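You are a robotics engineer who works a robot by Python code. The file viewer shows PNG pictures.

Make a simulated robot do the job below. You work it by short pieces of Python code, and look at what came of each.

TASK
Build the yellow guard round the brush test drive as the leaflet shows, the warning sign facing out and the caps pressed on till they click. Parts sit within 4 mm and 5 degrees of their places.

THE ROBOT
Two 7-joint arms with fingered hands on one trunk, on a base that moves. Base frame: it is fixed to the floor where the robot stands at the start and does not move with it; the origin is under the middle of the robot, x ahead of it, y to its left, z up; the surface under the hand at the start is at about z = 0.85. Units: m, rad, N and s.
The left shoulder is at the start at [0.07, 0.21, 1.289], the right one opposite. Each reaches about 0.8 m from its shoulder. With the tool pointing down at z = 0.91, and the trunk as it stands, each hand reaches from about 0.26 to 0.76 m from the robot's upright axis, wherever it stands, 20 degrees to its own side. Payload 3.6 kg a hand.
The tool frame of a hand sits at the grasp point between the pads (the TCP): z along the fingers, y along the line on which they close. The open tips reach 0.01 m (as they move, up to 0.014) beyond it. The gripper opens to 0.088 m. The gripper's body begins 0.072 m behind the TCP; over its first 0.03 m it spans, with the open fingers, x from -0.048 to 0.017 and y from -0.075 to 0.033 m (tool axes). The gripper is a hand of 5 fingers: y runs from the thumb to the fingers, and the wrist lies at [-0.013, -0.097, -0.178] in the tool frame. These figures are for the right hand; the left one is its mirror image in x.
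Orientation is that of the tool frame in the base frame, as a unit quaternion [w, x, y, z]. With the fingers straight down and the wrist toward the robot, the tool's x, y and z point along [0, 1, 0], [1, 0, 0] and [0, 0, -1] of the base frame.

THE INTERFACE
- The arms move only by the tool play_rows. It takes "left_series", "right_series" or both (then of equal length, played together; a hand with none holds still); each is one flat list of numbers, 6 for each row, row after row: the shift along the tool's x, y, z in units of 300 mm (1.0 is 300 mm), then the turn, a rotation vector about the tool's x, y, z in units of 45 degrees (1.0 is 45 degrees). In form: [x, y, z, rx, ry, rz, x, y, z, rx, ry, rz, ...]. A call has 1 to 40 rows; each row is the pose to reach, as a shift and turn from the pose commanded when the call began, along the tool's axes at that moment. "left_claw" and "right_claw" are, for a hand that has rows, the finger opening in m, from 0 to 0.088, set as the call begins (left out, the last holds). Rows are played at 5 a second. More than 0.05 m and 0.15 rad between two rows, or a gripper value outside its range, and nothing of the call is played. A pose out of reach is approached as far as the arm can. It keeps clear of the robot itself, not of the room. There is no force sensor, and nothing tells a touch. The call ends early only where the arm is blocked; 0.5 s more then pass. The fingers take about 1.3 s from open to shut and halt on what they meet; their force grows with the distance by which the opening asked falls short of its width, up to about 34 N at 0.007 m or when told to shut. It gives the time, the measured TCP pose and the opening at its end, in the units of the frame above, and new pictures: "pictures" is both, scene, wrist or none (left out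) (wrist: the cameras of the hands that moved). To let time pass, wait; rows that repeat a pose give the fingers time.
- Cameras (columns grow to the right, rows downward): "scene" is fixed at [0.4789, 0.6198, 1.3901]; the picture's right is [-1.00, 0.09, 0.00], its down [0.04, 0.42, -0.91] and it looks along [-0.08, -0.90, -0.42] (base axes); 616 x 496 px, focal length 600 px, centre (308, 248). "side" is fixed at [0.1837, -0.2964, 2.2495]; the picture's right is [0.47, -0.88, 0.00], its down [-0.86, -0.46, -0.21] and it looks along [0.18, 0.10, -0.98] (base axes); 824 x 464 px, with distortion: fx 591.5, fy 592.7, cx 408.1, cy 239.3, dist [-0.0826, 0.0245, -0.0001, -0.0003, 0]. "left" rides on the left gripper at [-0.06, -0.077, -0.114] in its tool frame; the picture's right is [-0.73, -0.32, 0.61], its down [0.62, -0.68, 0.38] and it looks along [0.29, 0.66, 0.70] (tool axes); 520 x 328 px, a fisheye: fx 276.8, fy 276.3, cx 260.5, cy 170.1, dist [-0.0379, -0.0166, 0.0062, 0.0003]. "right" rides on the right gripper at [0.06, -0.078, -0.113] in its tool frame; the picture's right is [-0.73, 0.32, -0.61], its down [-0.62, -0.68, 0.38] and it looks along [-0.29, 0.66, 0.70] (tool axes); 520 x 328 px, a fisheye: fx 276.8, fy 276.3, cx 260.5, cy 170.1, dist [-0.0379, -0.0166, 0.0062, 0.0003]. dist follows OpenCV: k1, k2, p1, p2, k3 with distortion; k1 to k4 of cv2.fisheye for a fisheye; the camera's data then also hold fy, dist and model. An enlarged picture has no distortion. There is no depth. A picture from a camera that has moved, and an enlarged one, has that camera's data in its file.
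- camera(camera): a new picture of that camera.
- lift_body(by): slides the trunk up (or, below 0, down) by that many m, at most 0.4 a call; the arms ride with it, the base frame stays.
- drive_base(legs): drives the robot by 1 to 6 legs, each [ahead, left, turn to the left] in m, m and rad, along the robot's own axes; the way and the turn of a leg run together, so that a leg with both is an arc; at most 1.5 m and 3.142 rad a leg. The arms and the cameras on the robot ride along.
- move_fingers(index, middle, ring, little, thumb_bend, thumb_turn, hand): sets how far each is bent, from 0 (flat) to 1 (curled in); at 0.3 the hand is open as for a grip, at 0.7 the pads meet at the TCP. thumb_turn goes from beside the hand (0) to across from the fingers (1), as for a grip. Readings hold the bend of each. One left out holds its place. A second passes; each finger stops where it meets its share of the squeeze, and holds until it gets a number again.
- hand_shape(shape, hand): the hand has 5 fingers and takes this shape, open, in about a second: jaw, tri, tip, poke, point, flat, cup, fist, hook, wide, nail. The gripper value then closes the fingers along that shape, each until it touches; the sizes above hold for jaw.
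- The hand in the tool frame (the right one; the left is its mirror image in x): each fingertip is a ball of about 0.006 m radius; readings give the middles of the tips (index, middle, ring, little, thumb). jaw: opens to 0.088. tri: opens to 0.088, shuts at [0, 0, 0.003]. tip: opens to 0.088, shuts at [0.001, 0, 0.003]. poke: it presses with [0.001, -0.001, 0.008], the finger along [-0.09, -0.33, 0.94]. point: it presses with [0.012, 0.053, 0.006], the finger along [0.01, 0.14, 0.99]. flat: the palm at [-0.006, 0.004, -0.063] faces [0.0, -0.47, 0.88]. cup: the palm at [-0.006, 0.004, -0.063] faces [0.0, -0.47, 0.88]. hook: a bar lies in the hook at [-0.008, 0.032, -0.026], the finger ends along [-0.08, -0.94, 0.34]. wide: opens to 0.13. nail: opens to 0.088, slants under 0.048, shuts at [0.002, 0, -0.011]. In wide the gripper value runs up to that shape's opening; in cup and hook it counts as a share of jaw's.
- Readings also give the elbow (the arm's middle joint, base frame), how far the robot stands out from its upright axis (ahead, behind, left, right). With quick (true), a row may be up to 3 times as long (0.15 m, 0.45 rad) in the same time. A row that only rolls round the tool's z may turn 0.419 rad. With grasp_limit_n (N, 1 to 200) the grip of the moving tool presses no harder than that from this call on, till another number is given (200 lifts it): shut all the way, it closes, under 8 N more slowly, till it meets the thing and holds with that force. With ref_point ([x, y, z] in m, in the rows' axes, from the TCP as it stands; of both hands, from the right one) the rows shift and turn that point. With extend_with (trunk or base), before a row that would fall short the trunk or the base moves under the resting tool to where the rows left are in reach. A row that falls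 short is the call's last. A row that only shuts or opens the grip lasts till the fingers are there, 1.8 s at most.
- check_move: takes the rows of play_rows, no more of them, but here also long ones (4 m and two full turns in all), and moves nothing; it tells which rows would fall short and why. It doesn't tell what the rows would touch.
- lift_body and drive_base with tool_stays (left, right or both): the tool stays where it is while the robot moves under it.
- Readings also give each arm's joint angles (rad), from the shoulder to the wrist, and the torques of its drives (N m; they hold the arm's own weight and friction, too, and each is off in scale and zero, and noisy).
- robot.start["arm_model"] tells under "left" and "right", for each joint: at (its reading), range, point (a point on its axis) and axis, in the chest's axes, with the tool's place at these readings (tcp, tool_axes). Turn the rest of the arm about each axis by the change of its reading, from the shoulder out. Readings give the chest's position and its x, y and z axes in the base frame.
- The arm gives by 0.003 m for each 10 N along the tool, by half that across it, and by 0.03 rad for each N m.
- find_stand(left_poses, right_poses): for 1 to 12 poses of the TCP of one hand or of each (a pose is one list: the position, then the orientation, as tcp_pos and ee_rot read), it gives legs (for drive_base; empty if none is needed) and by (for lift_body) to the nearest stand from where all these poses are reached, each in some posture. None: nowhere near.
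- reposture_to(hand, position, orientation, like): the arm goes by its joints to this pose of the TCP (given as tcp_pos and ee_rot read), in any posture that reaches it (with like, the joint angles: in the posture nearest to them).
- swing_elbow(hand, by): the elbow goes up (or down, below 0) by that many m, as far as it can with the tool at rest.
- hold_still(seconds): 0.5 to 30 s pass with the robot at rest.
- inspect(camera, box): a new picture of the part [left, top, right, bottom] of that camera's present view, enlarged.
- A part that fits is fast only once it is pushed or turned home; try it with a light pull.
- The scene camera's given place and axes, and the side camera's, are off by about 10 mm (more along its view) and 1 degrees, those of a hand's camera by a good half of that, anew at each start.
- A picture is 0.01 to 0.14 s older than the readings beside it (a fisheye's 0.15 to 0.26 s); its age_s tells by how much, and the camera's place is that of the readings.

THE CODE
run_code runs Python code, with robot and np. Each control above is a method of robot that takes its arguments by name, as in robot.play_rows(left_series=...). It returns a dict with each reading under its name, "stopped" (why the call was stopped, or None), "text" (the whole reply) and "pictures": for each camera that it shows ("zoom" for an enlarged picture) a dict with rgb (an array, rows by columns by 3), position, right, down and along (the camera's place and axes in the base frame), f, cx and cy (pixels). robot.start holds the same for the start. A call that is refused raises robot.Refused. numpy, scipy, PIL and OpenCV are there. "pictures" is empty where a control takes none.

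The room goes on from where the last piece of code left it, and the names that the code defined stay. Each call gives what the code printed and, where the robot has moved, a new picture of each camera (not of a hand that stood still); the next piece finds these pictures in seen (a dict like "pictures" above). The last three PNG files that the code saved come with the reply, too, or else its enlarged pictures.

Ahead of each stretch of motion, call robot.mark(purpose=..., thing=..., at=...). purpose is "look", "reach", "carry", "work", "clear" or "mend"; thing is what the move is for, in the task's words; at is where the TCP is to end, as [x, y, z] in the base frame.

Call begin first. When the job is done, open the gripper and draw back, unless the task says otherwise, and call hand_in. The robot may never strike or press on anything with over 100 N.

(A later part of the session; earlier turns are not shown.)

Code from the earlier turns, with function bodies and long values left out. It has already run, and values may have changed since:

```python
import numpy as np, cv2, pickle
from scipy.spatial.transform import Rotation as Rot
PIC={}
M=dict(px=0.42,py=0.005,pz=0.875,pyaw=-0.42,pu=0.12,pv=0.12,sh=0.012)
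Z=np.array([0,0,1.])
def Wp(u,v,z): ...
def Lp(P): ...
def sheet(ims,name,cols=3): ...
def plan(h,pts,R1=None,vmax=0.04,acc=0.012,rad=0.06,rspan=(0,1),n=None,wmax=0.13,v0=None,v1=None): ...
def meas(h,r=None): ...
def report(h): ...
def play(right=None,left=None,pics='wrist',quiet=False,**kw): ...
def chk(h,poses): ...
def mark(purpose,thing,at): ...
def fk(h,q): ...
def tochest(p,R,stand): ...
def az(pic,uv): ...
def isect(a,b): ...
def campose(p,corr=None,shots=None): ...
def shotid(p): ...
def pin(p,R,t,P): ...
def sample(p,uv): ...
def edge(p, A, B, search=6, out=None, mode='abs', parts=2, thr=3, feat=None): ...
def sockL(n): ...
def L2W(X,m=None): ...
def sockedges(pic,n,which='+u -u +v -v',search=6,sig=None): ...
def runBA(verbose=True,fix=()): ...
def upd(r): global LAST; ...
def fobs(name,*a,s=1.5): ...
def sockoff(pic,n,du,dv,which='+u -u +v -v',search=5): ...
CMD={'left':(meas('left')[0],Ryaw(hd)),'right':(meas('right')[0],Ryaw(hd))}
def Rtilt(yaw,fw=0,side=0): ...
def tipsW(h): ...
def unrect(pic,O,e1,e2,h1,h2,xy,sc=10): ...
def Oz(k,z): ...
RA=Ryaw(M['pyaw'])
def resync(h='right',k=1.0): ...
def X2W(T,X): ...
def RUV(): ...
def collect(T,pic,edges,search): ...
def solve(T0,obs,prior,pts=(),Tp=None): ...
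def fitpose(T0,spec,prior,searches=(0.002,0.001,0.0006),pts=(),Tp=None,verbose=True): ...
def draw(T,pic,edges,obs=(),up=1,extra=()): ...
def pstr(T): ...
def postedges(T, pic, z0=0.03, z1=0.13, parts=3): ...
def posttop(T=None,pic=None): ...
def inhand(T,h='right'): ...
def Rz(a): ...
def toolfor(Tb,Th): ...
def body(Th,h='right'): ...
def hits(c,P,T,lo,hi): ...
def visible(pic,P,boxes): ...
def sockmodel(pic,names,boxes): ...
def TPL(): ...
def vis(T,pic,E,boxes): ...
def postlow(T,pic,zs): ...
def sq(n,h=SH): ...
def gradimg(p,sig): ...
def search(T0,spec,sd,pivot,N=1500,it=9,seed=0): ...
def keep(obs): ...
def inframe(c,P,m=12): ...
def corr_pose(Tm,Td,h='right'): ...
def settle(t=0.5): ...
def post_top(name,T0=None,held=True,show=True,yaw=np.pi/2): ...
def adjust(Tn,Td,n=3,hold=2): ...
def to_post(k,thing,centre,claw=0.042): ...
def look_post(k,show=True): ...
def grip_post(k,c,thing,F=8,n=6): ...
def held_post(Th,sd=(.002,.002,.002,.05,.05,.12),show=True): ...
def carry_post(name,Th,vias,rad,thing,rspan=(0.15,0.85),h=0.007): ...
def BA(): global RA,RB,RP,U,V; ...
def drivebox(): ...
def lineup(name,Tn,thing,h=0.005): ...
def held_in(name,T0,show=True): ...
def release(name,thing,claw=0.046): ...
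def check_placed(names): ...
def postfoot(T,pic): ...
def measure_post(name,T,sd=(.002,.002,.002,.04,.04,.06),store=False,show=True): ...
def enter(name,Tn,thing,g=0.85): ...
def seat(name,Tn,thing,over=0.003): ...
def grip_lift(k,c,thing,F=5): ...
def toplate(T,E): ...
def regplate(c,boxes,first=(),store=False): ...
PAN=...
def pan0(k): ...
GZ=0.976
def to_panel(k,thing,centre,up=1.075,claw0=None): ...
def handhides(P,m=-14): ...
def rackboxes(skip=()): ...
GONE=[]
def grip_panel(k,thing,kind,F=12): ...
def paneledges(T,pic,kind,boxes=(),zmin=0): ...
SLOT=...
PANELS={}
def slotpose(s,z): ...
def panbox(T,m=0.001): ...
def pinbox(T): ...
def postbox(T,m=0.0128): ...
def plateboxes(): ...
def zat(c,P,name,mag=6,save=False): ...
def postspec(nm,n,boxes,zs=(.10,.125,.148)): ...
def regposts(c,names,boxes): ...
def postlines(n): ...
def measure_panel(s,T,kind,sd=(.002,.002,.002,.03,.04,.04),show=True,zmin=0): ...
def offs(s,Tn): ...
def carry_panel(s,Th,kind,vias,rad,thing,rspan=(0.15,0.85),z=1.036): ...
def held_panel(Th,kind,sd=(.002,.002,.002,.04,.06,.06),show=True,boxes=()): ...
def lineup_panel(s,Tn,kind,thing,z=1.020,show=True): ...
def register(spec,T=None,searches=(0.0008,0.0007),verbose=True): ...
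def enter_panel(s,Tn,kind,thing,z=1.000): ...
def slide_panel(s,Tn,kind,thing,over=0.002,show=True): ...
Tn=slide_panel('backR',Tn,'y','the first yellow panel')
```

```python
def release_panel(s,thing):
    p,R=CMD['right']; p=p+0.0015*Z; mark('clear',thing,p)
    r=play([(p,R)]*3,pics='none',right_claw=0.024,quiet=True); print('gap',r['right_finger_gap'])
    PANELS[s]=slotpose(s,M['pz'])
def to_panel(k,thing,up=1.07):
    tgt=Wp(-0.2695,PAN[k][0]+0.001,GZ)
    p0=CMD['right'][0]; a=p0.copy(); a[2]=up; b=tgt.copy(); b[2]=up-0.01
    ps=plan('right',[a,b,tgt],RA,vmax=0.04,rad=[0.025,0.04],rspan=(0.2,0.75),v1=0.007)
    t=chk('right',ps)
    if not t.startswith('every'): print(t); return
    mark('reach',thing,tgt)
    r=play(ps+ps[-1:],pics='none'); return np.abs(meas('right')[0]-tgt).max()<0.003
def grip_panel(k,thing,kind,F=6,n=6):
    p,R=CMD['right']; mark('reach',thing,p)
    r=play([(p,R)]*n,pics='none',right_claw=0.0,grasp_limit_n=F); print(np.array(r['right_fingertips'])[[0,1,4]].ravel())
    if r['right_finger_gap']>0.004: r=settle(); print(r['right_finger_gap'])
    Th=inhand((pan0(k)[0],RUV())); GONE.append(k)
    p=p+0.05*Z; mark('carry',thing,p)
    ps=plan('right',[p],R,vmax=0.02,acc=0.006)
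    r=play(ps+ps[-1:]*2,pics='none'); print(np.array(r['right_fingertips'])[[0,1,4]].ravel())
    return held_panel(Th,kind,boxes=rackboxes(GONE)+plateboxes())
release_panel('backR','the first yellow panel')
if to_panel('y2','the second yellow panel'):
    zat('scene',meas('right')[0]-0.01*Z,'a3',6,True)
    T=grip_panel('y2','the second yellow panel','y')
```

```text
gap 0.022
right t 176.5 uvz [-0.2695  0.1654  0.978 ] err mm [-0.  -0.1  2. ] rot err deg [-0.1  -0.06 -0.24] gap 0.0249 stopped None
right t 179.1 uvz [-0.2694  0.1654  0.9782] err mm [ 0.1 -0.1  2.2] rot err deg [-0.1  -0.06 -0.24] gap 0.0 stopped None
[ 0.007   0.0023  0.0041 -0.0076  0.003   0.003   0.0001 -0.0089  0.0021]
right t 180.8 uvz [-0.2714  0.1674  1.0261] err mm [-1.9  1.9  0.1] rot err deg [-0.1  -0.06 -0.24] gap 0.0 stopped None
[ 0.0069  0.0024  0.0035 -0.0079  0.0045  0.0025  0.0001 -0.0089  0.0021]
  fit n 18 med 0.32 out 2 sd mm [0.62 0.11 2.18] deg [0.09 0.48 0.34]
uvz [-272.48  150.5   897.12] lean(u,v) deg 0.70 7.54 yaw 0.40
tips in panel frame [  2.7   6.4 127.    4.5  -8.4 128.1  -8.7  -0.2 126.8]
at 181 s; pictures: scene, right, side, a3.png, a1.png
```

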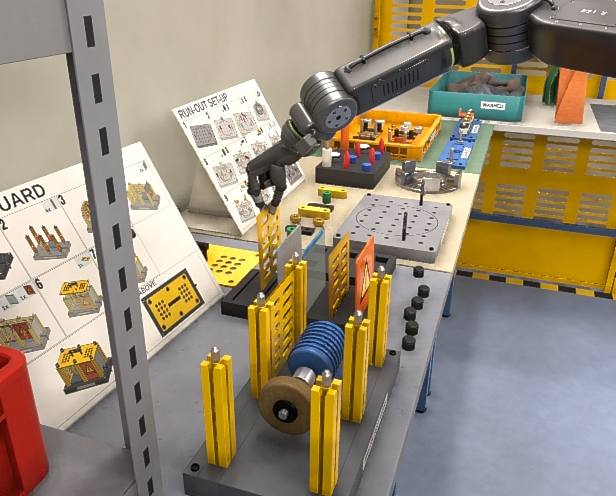

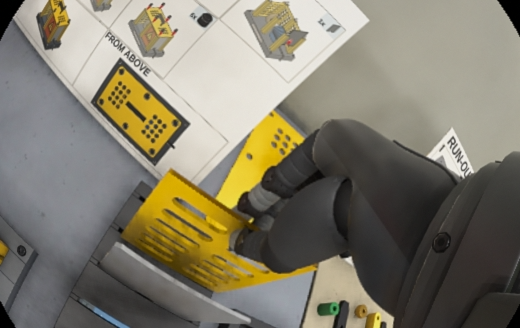

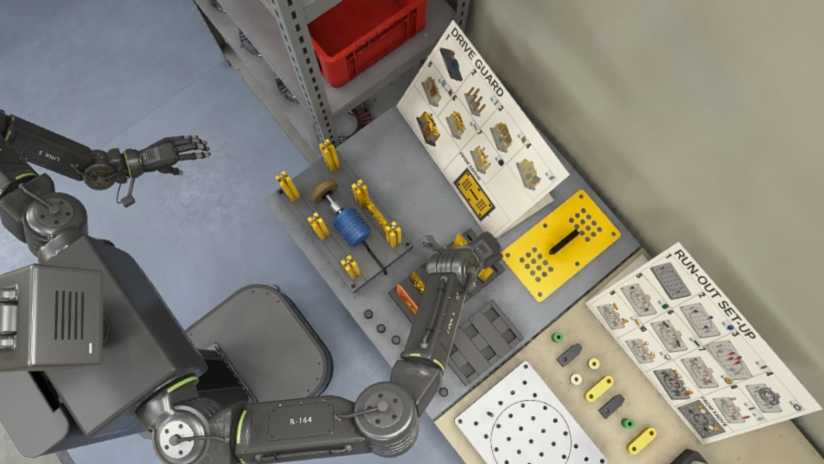

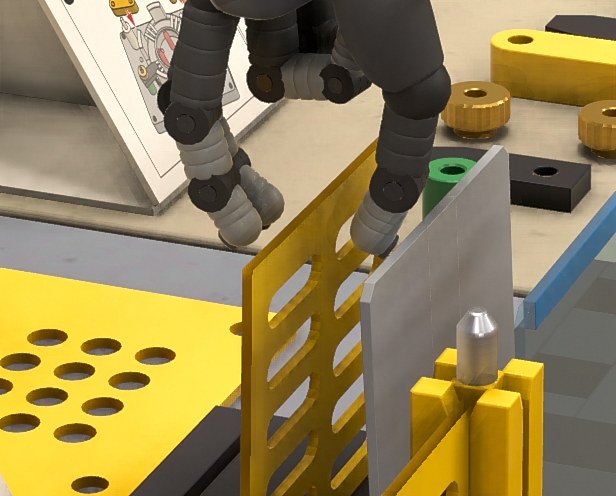

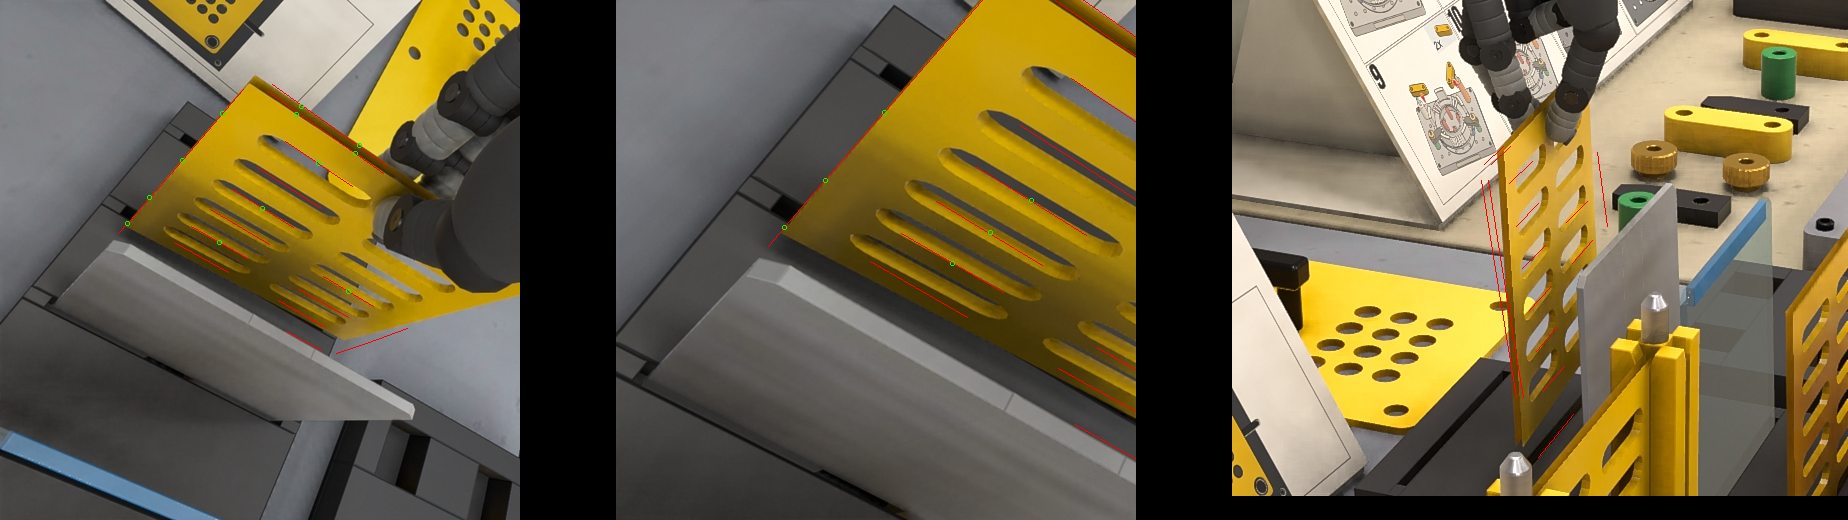

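```python
def pivot_rot(T,rv,piv=(0,0,0.118)):
    piv=np.array(piv,float); R=T[1]@Rot.from_rotvec(rv).as_matrix(); return (X2W(T,piv)-R@piv,R)
def multi(T0,spec,sd,piv,starts,N=1200):
    best=None
    for i,rv in enumerate(starts):
        Ts=search(pivot_rot(T0,rv,piv),spec,sd,piv,N=N,seed=i)
        for sr in(0.001,0.0006):
            obs=[o for n,ed in spec for o in collect(Ts,n,ed(Ts,n),sr)]; Ts,r,_=solve(Ts,obs,[.002,.002,.002,.03,.03,.05])
        sc=np.sum(1/(1+(r/1.5)**2))
        if best is None or sc>best[0]: best=(sc,Ts)
    return best[1]
def held_panel(Th,kind,sd=(.0012,.0015,.0015,.02,.02,.03),show=True,boxes=()):
    T0=body(Th)
    zat('right',X2W(T0,[0,0.01,0.075]),'g1',2.6); zat('right',X2W(T0,[0,0.03,0.01]),'g2',5); zat('scene',X2W(T0,[0,0,0.065]),'gc',4)
    spec=[(n,lambda T,n:paneledges(T,n,kind,boxes)) for n in('g1','g2','gc')]
    Ts=multi(T0,spec[:2],sd,[0,0,0.120],[[0,a,0] for a in(-0.02,0.015,0.04,0.065,0.09)])
    T,obs=fitpose(Ts,spec[:2],[.003,.003,.003,.03,.03,.05],(0.001,0.0006))
    print(pstr(T)); print('tips in panel frame',np.round((tipsW('right')-T[0])@T[1]*1e3,1)[[0,1,4]].ravel())
    if show: sheet([draw(T,n,ed(T,n),obs) for n,ed in spec],'a1')
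    return T
TH0=(np.array([0,-0.002,0.122]),RA.T@RUV())
T=held_panel(TH0,'y',boxes=rackboxes(GONE)+plateboxes())
```

```text
fit n 40 med 0.21 out 2 sd mm [0.14 0.1  0.45] deg [0.08 0.07 0.08]
uvz [-272.46  155.85  903.85] lean(u,v) deg 0.91 3.43 yaw 1.94
tips in panel frame [  7.1   5.9 119.5   8.6  -9.  120.4  -4.5  -0.5 120.1]
at 181 s; pictures: a1.png
```

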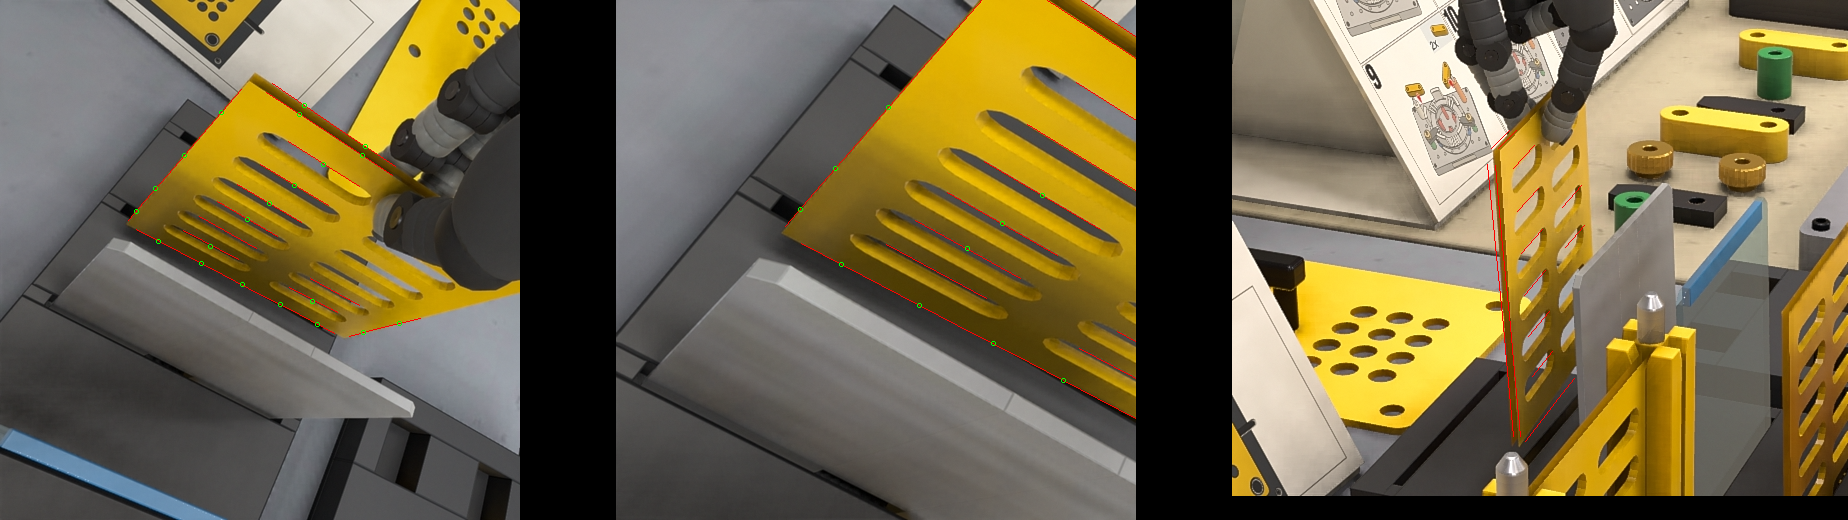

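```python
import os
Th=inhand(T)
Tn=carry_panel('backL',Th,'y',[(-0.265,0.17,1.058)],[0.055],'the second yellow panel')
```

```text
right t 185.1 uvz [0.0582 0.0658 1.1582] err mm [-0.9  1.7 -0.5] rot err deg [ 0.21 -0.09 -0.04] gap 0.0 stopped None
18 [ 0.0086  0.0024  0.0027 -0.0079  0.0045  0.0025  0.0001 -0.0089  0.0021]
  reg right 62 of 65 mm [0.7 0.3 1.2] deg [ 0.07 -0.1   0.15] med 0.31
  reg left 82 of 87 mm [-0.9  0.1 -0.7] deg [-0.    0.05 -0.  ] med 0.37
  fit n 90 med 0.89 out 14 sd mm [0.05 0.1  0.06] deg [0.06 0.03 0.06]
uvz [  62.8    61.14 1035.54] lean(u,v) deg -1.68 0.95 yaw 4.38
  corners (across, along, up) mm: [-2.91 56.52 22.19] [  5.3  -51.12  18.89] top mid [  3.34  -1.12 150.47]
at 185 s; pictures: scene, right, side, a1.png
```

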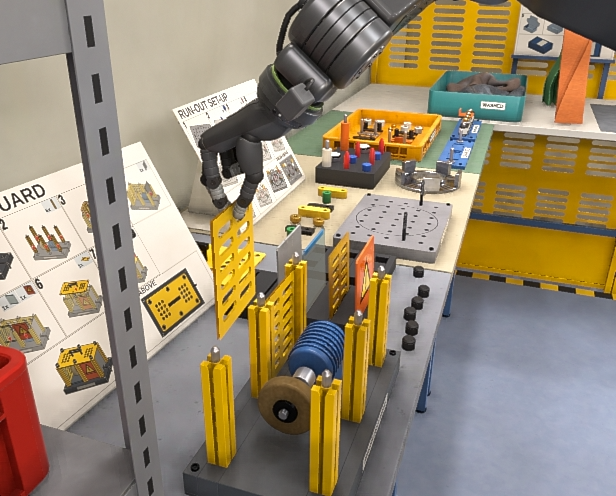

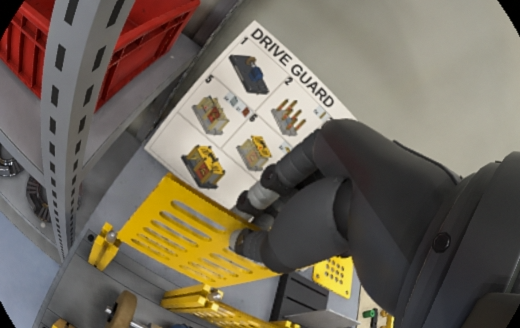

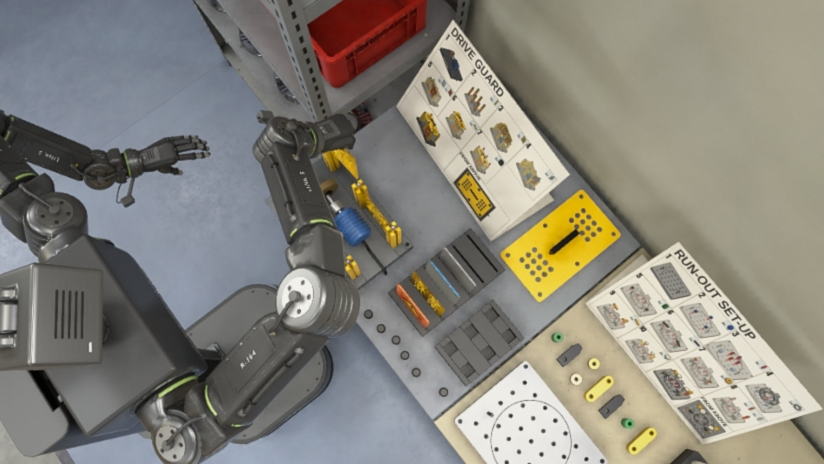

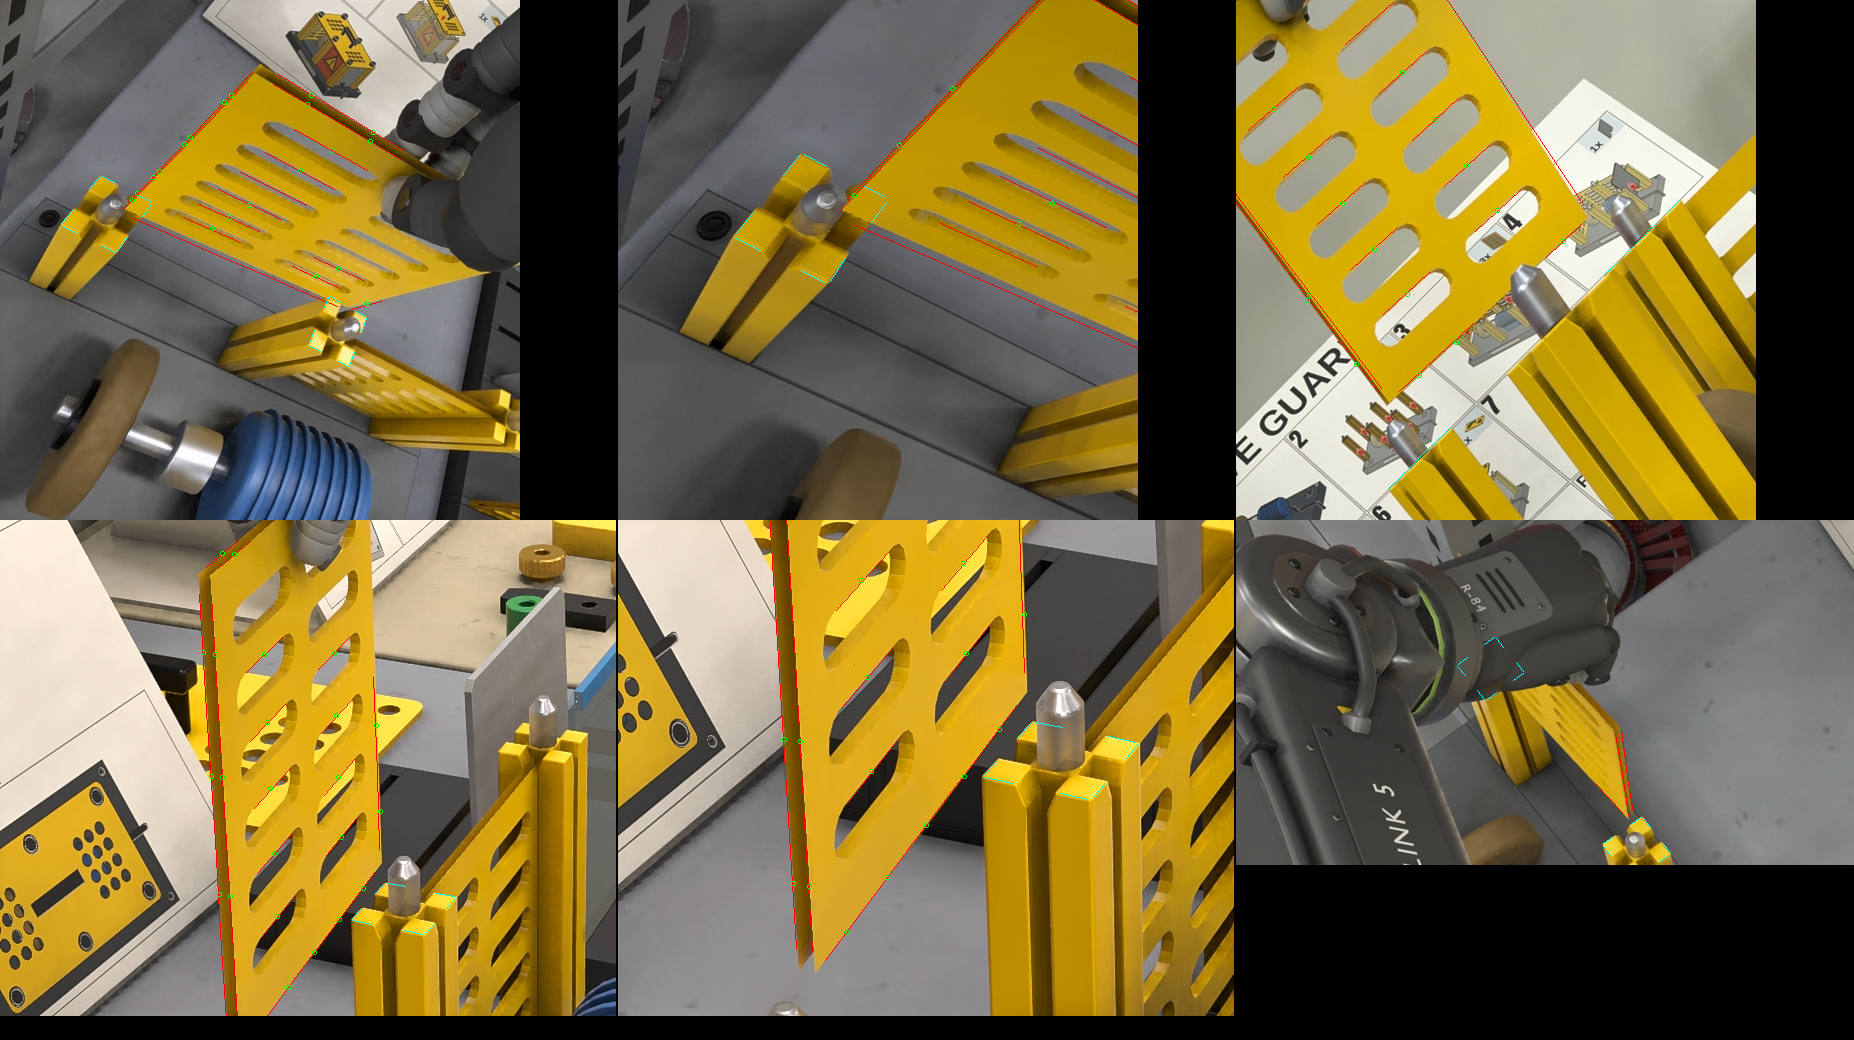

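```python
def refit(s,T,kind,zmin=0,n=6,sd=(.002,.002,.0015,.015,.015,.03),show=True,names=('g1','g2','gc','gc2','gl')):
    a,b,k=SLOT[s]; bx=plateboxes(); f=lambda T,n:paneledges(T,n,kind,bx,zmin); spec=[(n,f) for n in names]
    best=None; rng=np.random.default_rng(1)
    for i in range(n):
        T0=T if i==0 else pivot_rot(T,rng.normal(size=3)*np.array(sd[3:])*0.8,[0,0,0.118])
        Ts=search(T0,spec,sd,[0,0,0.06],N=1200,seed=i)
        for sr in(0.001,0.0007):
            obs=[o for n_,ed in spec for o in collect(Ts,n_,ed(Ts,n_),sr)]; Ts,r,_=solve(Ts,obs,[.003,.003,.003,.03,.03,.05])
        sc=np.sum(1/(1+(r/1.5)**2)); print('   ',i,round(sc,1),len(r),pstr(Ts))
        if best is None or sc>best[0]: best=(sc,Ts)
    Tn,obs=fitpose(best[1],spec,[.003,.003,.003,.03,.03,.05],(0.001,0.0007))
    print(pstr(Tn)); offs(s,Tn)
    if show:
        ex=postlines(a)+postlines(b)
        sheet([draw(Tn,n_,f(Tn,n_),obs,1,ex) for n_ in names],'a1')
    return Tn
Tn=refit('backL',Tn,'y')
```

```text
0 57.5 91 uvz [  62.83   61.14 1035.54] lean(u,v) deg -1.70 0.95 yaw 4.39
    1 57.3 91 uvz [  62.73   61.15 1035.53] lean(u,v) deg -1.65 0.94 yaw 4.36
    2 57.3 91 uvz [  62.73   61.15 1035.53] lean(u,v) deg -1.65 0.94 yaw 4.36
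    3 57.5 90 uvz [  62.8    61.14 1035.54] lean(u,v) deg -1.69 0.95 yaw 4.38
    4 57.3 91 uvz [  62.73   61.15 1035.53] lean(u,v) deg -1.65 0.94 yaw 4.36
    5 57.5 91 uvz [  62.83   61.14 1035.54] lean(u,v) deg -1.70 0.95 yaw 4.39
  fit n 91 med 0.85 out 13 sd mm [0.05 0.11 0.05] deg [0.07 0.03 0.06]
uvz [  62.73   61.15 1035.53] lean(u,v) deg -1.65 0.94 yaw 4.36
  corners (across, along, up) mm: [-2.88 56.45 22.15] [  5.28 -51.19  18.91] top mid [  3.34  -1.12 150.46]
at 185 s; pictures: a1.png
```

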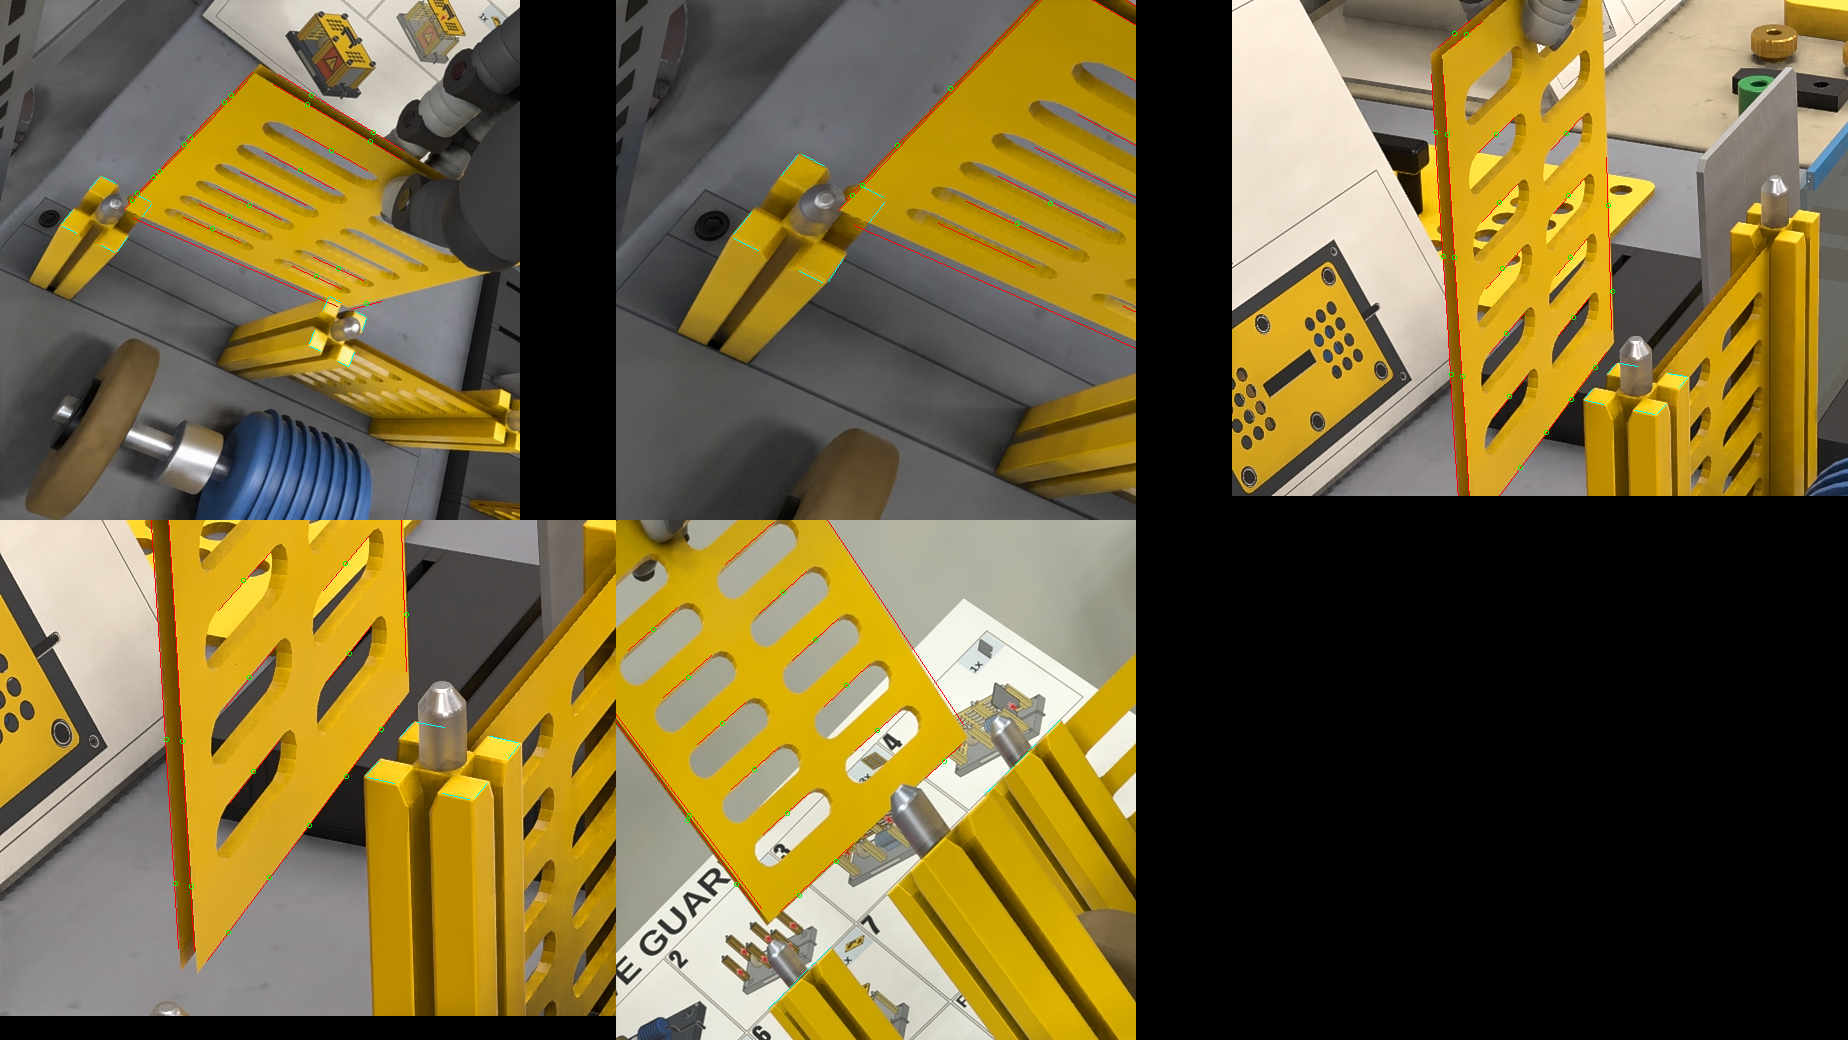

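```python
Tn=measure_panel('backL',Tn,'y',(.002,.002,.0015,.02,.02,.03))
print([ (n,PIC[n].get('age_s')) for n in ('g1','g2','gc','gl')])
```

```text
reg right 63 of 65 mm [0.7 0.3 1.2] deg [ 0.07 -0.1   0.15] med 0.32
  reg left 82 of 87 mm [-0.9  0.1 -0.7] deg [-0.01  0.06 -0.01] med 0.38
  fit n 89 med 0.93 out 12 sd mm [0.05 0.1  0.06] deg [0.07 0.04 0.06]
uvz [  62.79   61.17 1035.5 ] lean(u,v) deg -1.72 0.96 yaw 4.41
  corners (across, along, up) mm: [-2.9  56.5  22.18] [  5.35 -51.13  18.82] top mid [  3.41  -1.21 150.42]
[('g1', 0.19), ('g2', 0.19), ('gc', 0.037), ('gl', 0.156)]
at 185 s; pictures: a1.png
```

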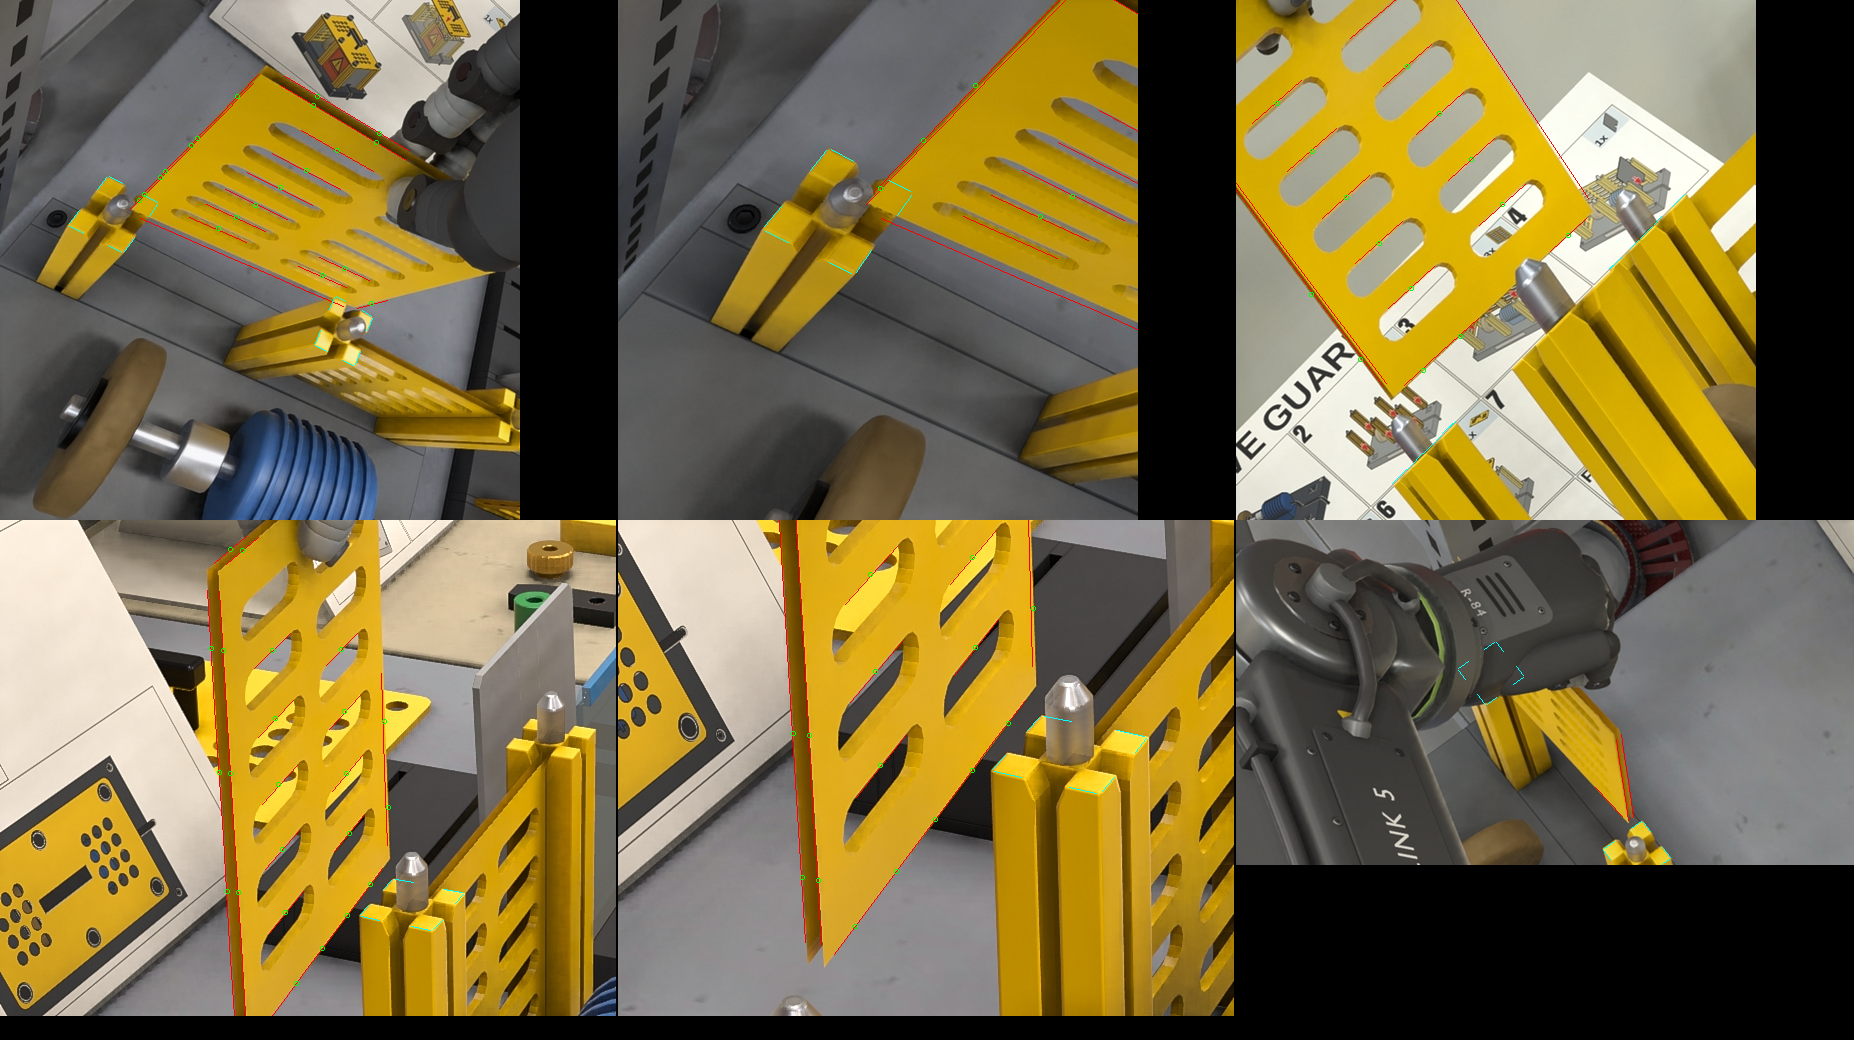

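```python
r=settle(); print(np.array(r['right_fingertips'])[[0,1,4]].ravel()); report('right')
Tn=measure_panel('backL',Tn,'y',(.002,.002,.0015,.02,.02,.03))
```

```text
[ 0.0086  0.0024  0.0027 -0.0061  0.0041  0.0027  0.0001 -0.0089  0.0021]
right t 185.6 uvz [0.0581 0.0659 1.1583] err mm [-1.   1.7 -0.4] rot err deg [ 0.21 -0.09 -0.04] gap 0.0 stopped None
  reg right 63 of 65 mm [0.7 0.3 1.4] deg [ 0.08 -0.1   0.15] med 0.33
  reg left 82 of 87 mm [-1.6 -0.5 -0.9] deg [-0.09  0.1   0.07] med 0.4
  fit n 94 med 1.12 out 10 sd mm [0.05 0.09 0.06] deg [0.06 0.04 0.06]
uvz [  62.93   61.73 1035.47] lean(u,v) deg -1.83 0.82 yaw 4.64
  corners (across, along, up) mm: [-2.56 56.62 22.25] [  6.12 -50.97  18.69] top mid [  3.64  -1.32 150.39]
at 186 s; pictures: scene, side, a1.png
```

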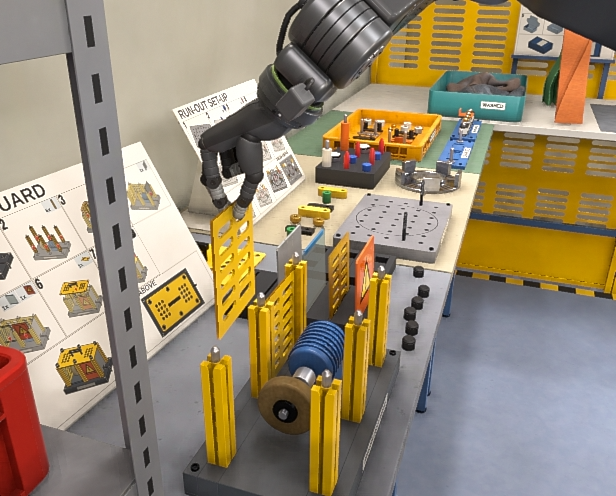

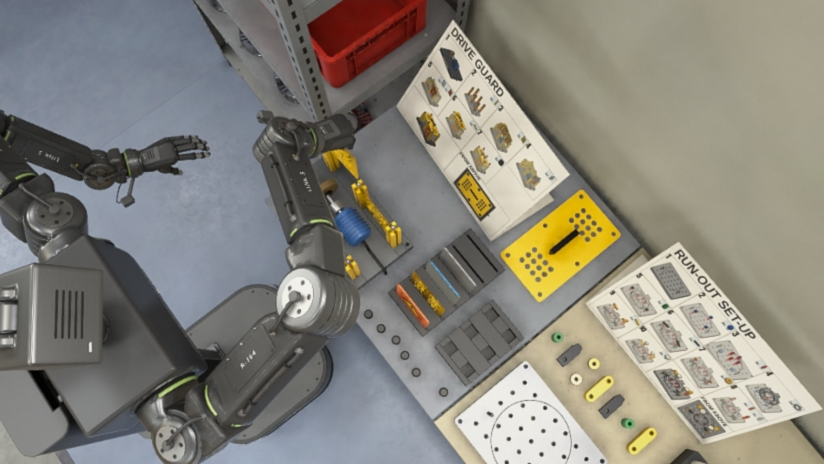

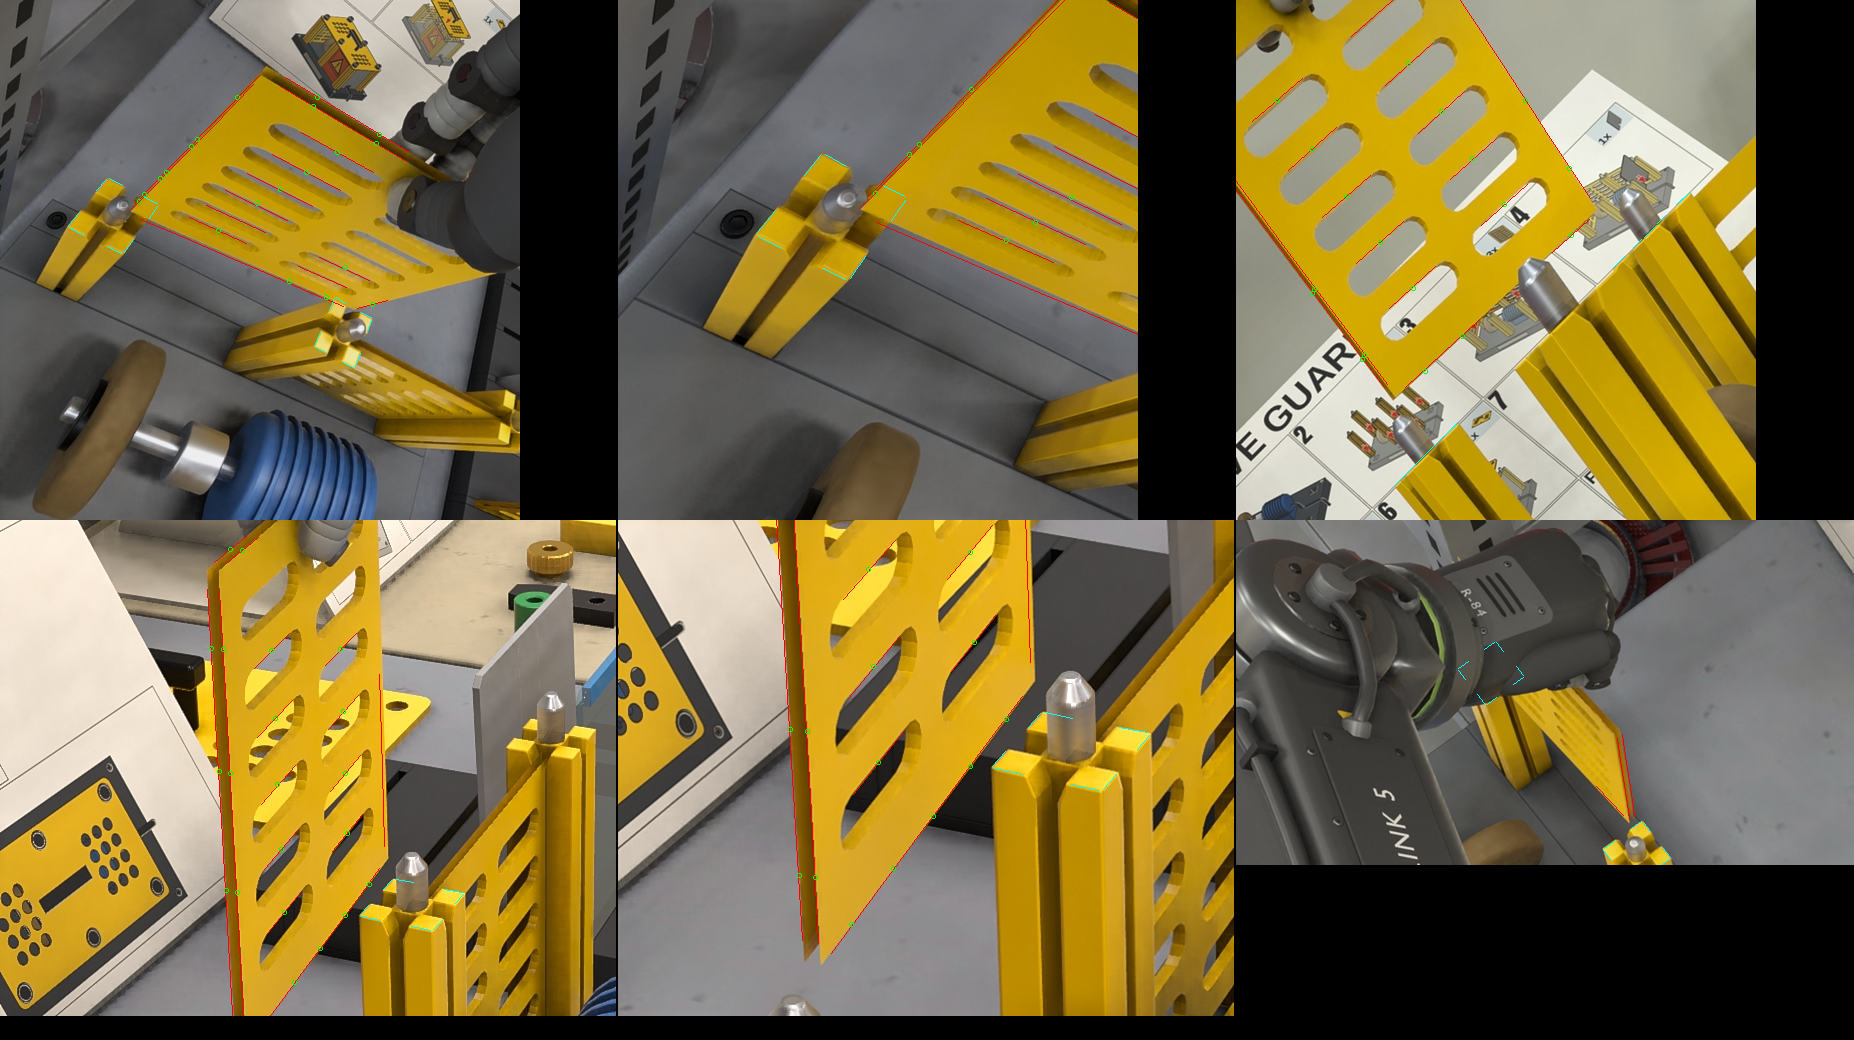

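```python
Tn=lineup_panel('backL',Tn,'y','the second yellow panel',z=1.020)
```

```text
right t 187.4 uvz [0.0607 0.0621 1.1417] err mm [ 0.5  1.5 -1.6] rot err deg [0.14 0.09 0.26] gap 0.0 stopped None
[ 0.0086  0.0024  0.0027 -0.0061  0.0041  0.0027  0.0001 -0.0089  0.0021]
  reg right 60 of 64 mm [-0.   0.4  0.5] deg [-0.05 -0.12  0.16] med 0.24
  reg left 82 of 87 mm [-1.1  0.  -0.8] deg [-0.02  0.06  0.01] med 0.37
  fit n 104 med 0.53 out 3 sd mm [0.03 0.1  0.04] deg [0.06 0.04 0.04]
uvz [  61.03   59.33 1020.39] lean(u,v) deg 0.01 0.45 yaw 0.25
  corners (across, along, up) mm: [-0.86 54.93  5.37] [ -0.39 -53.07   5.4 ] top mid [  0.4    0.96 135.38]
at 187 s; pictures: scene, right, side, a1.png
```

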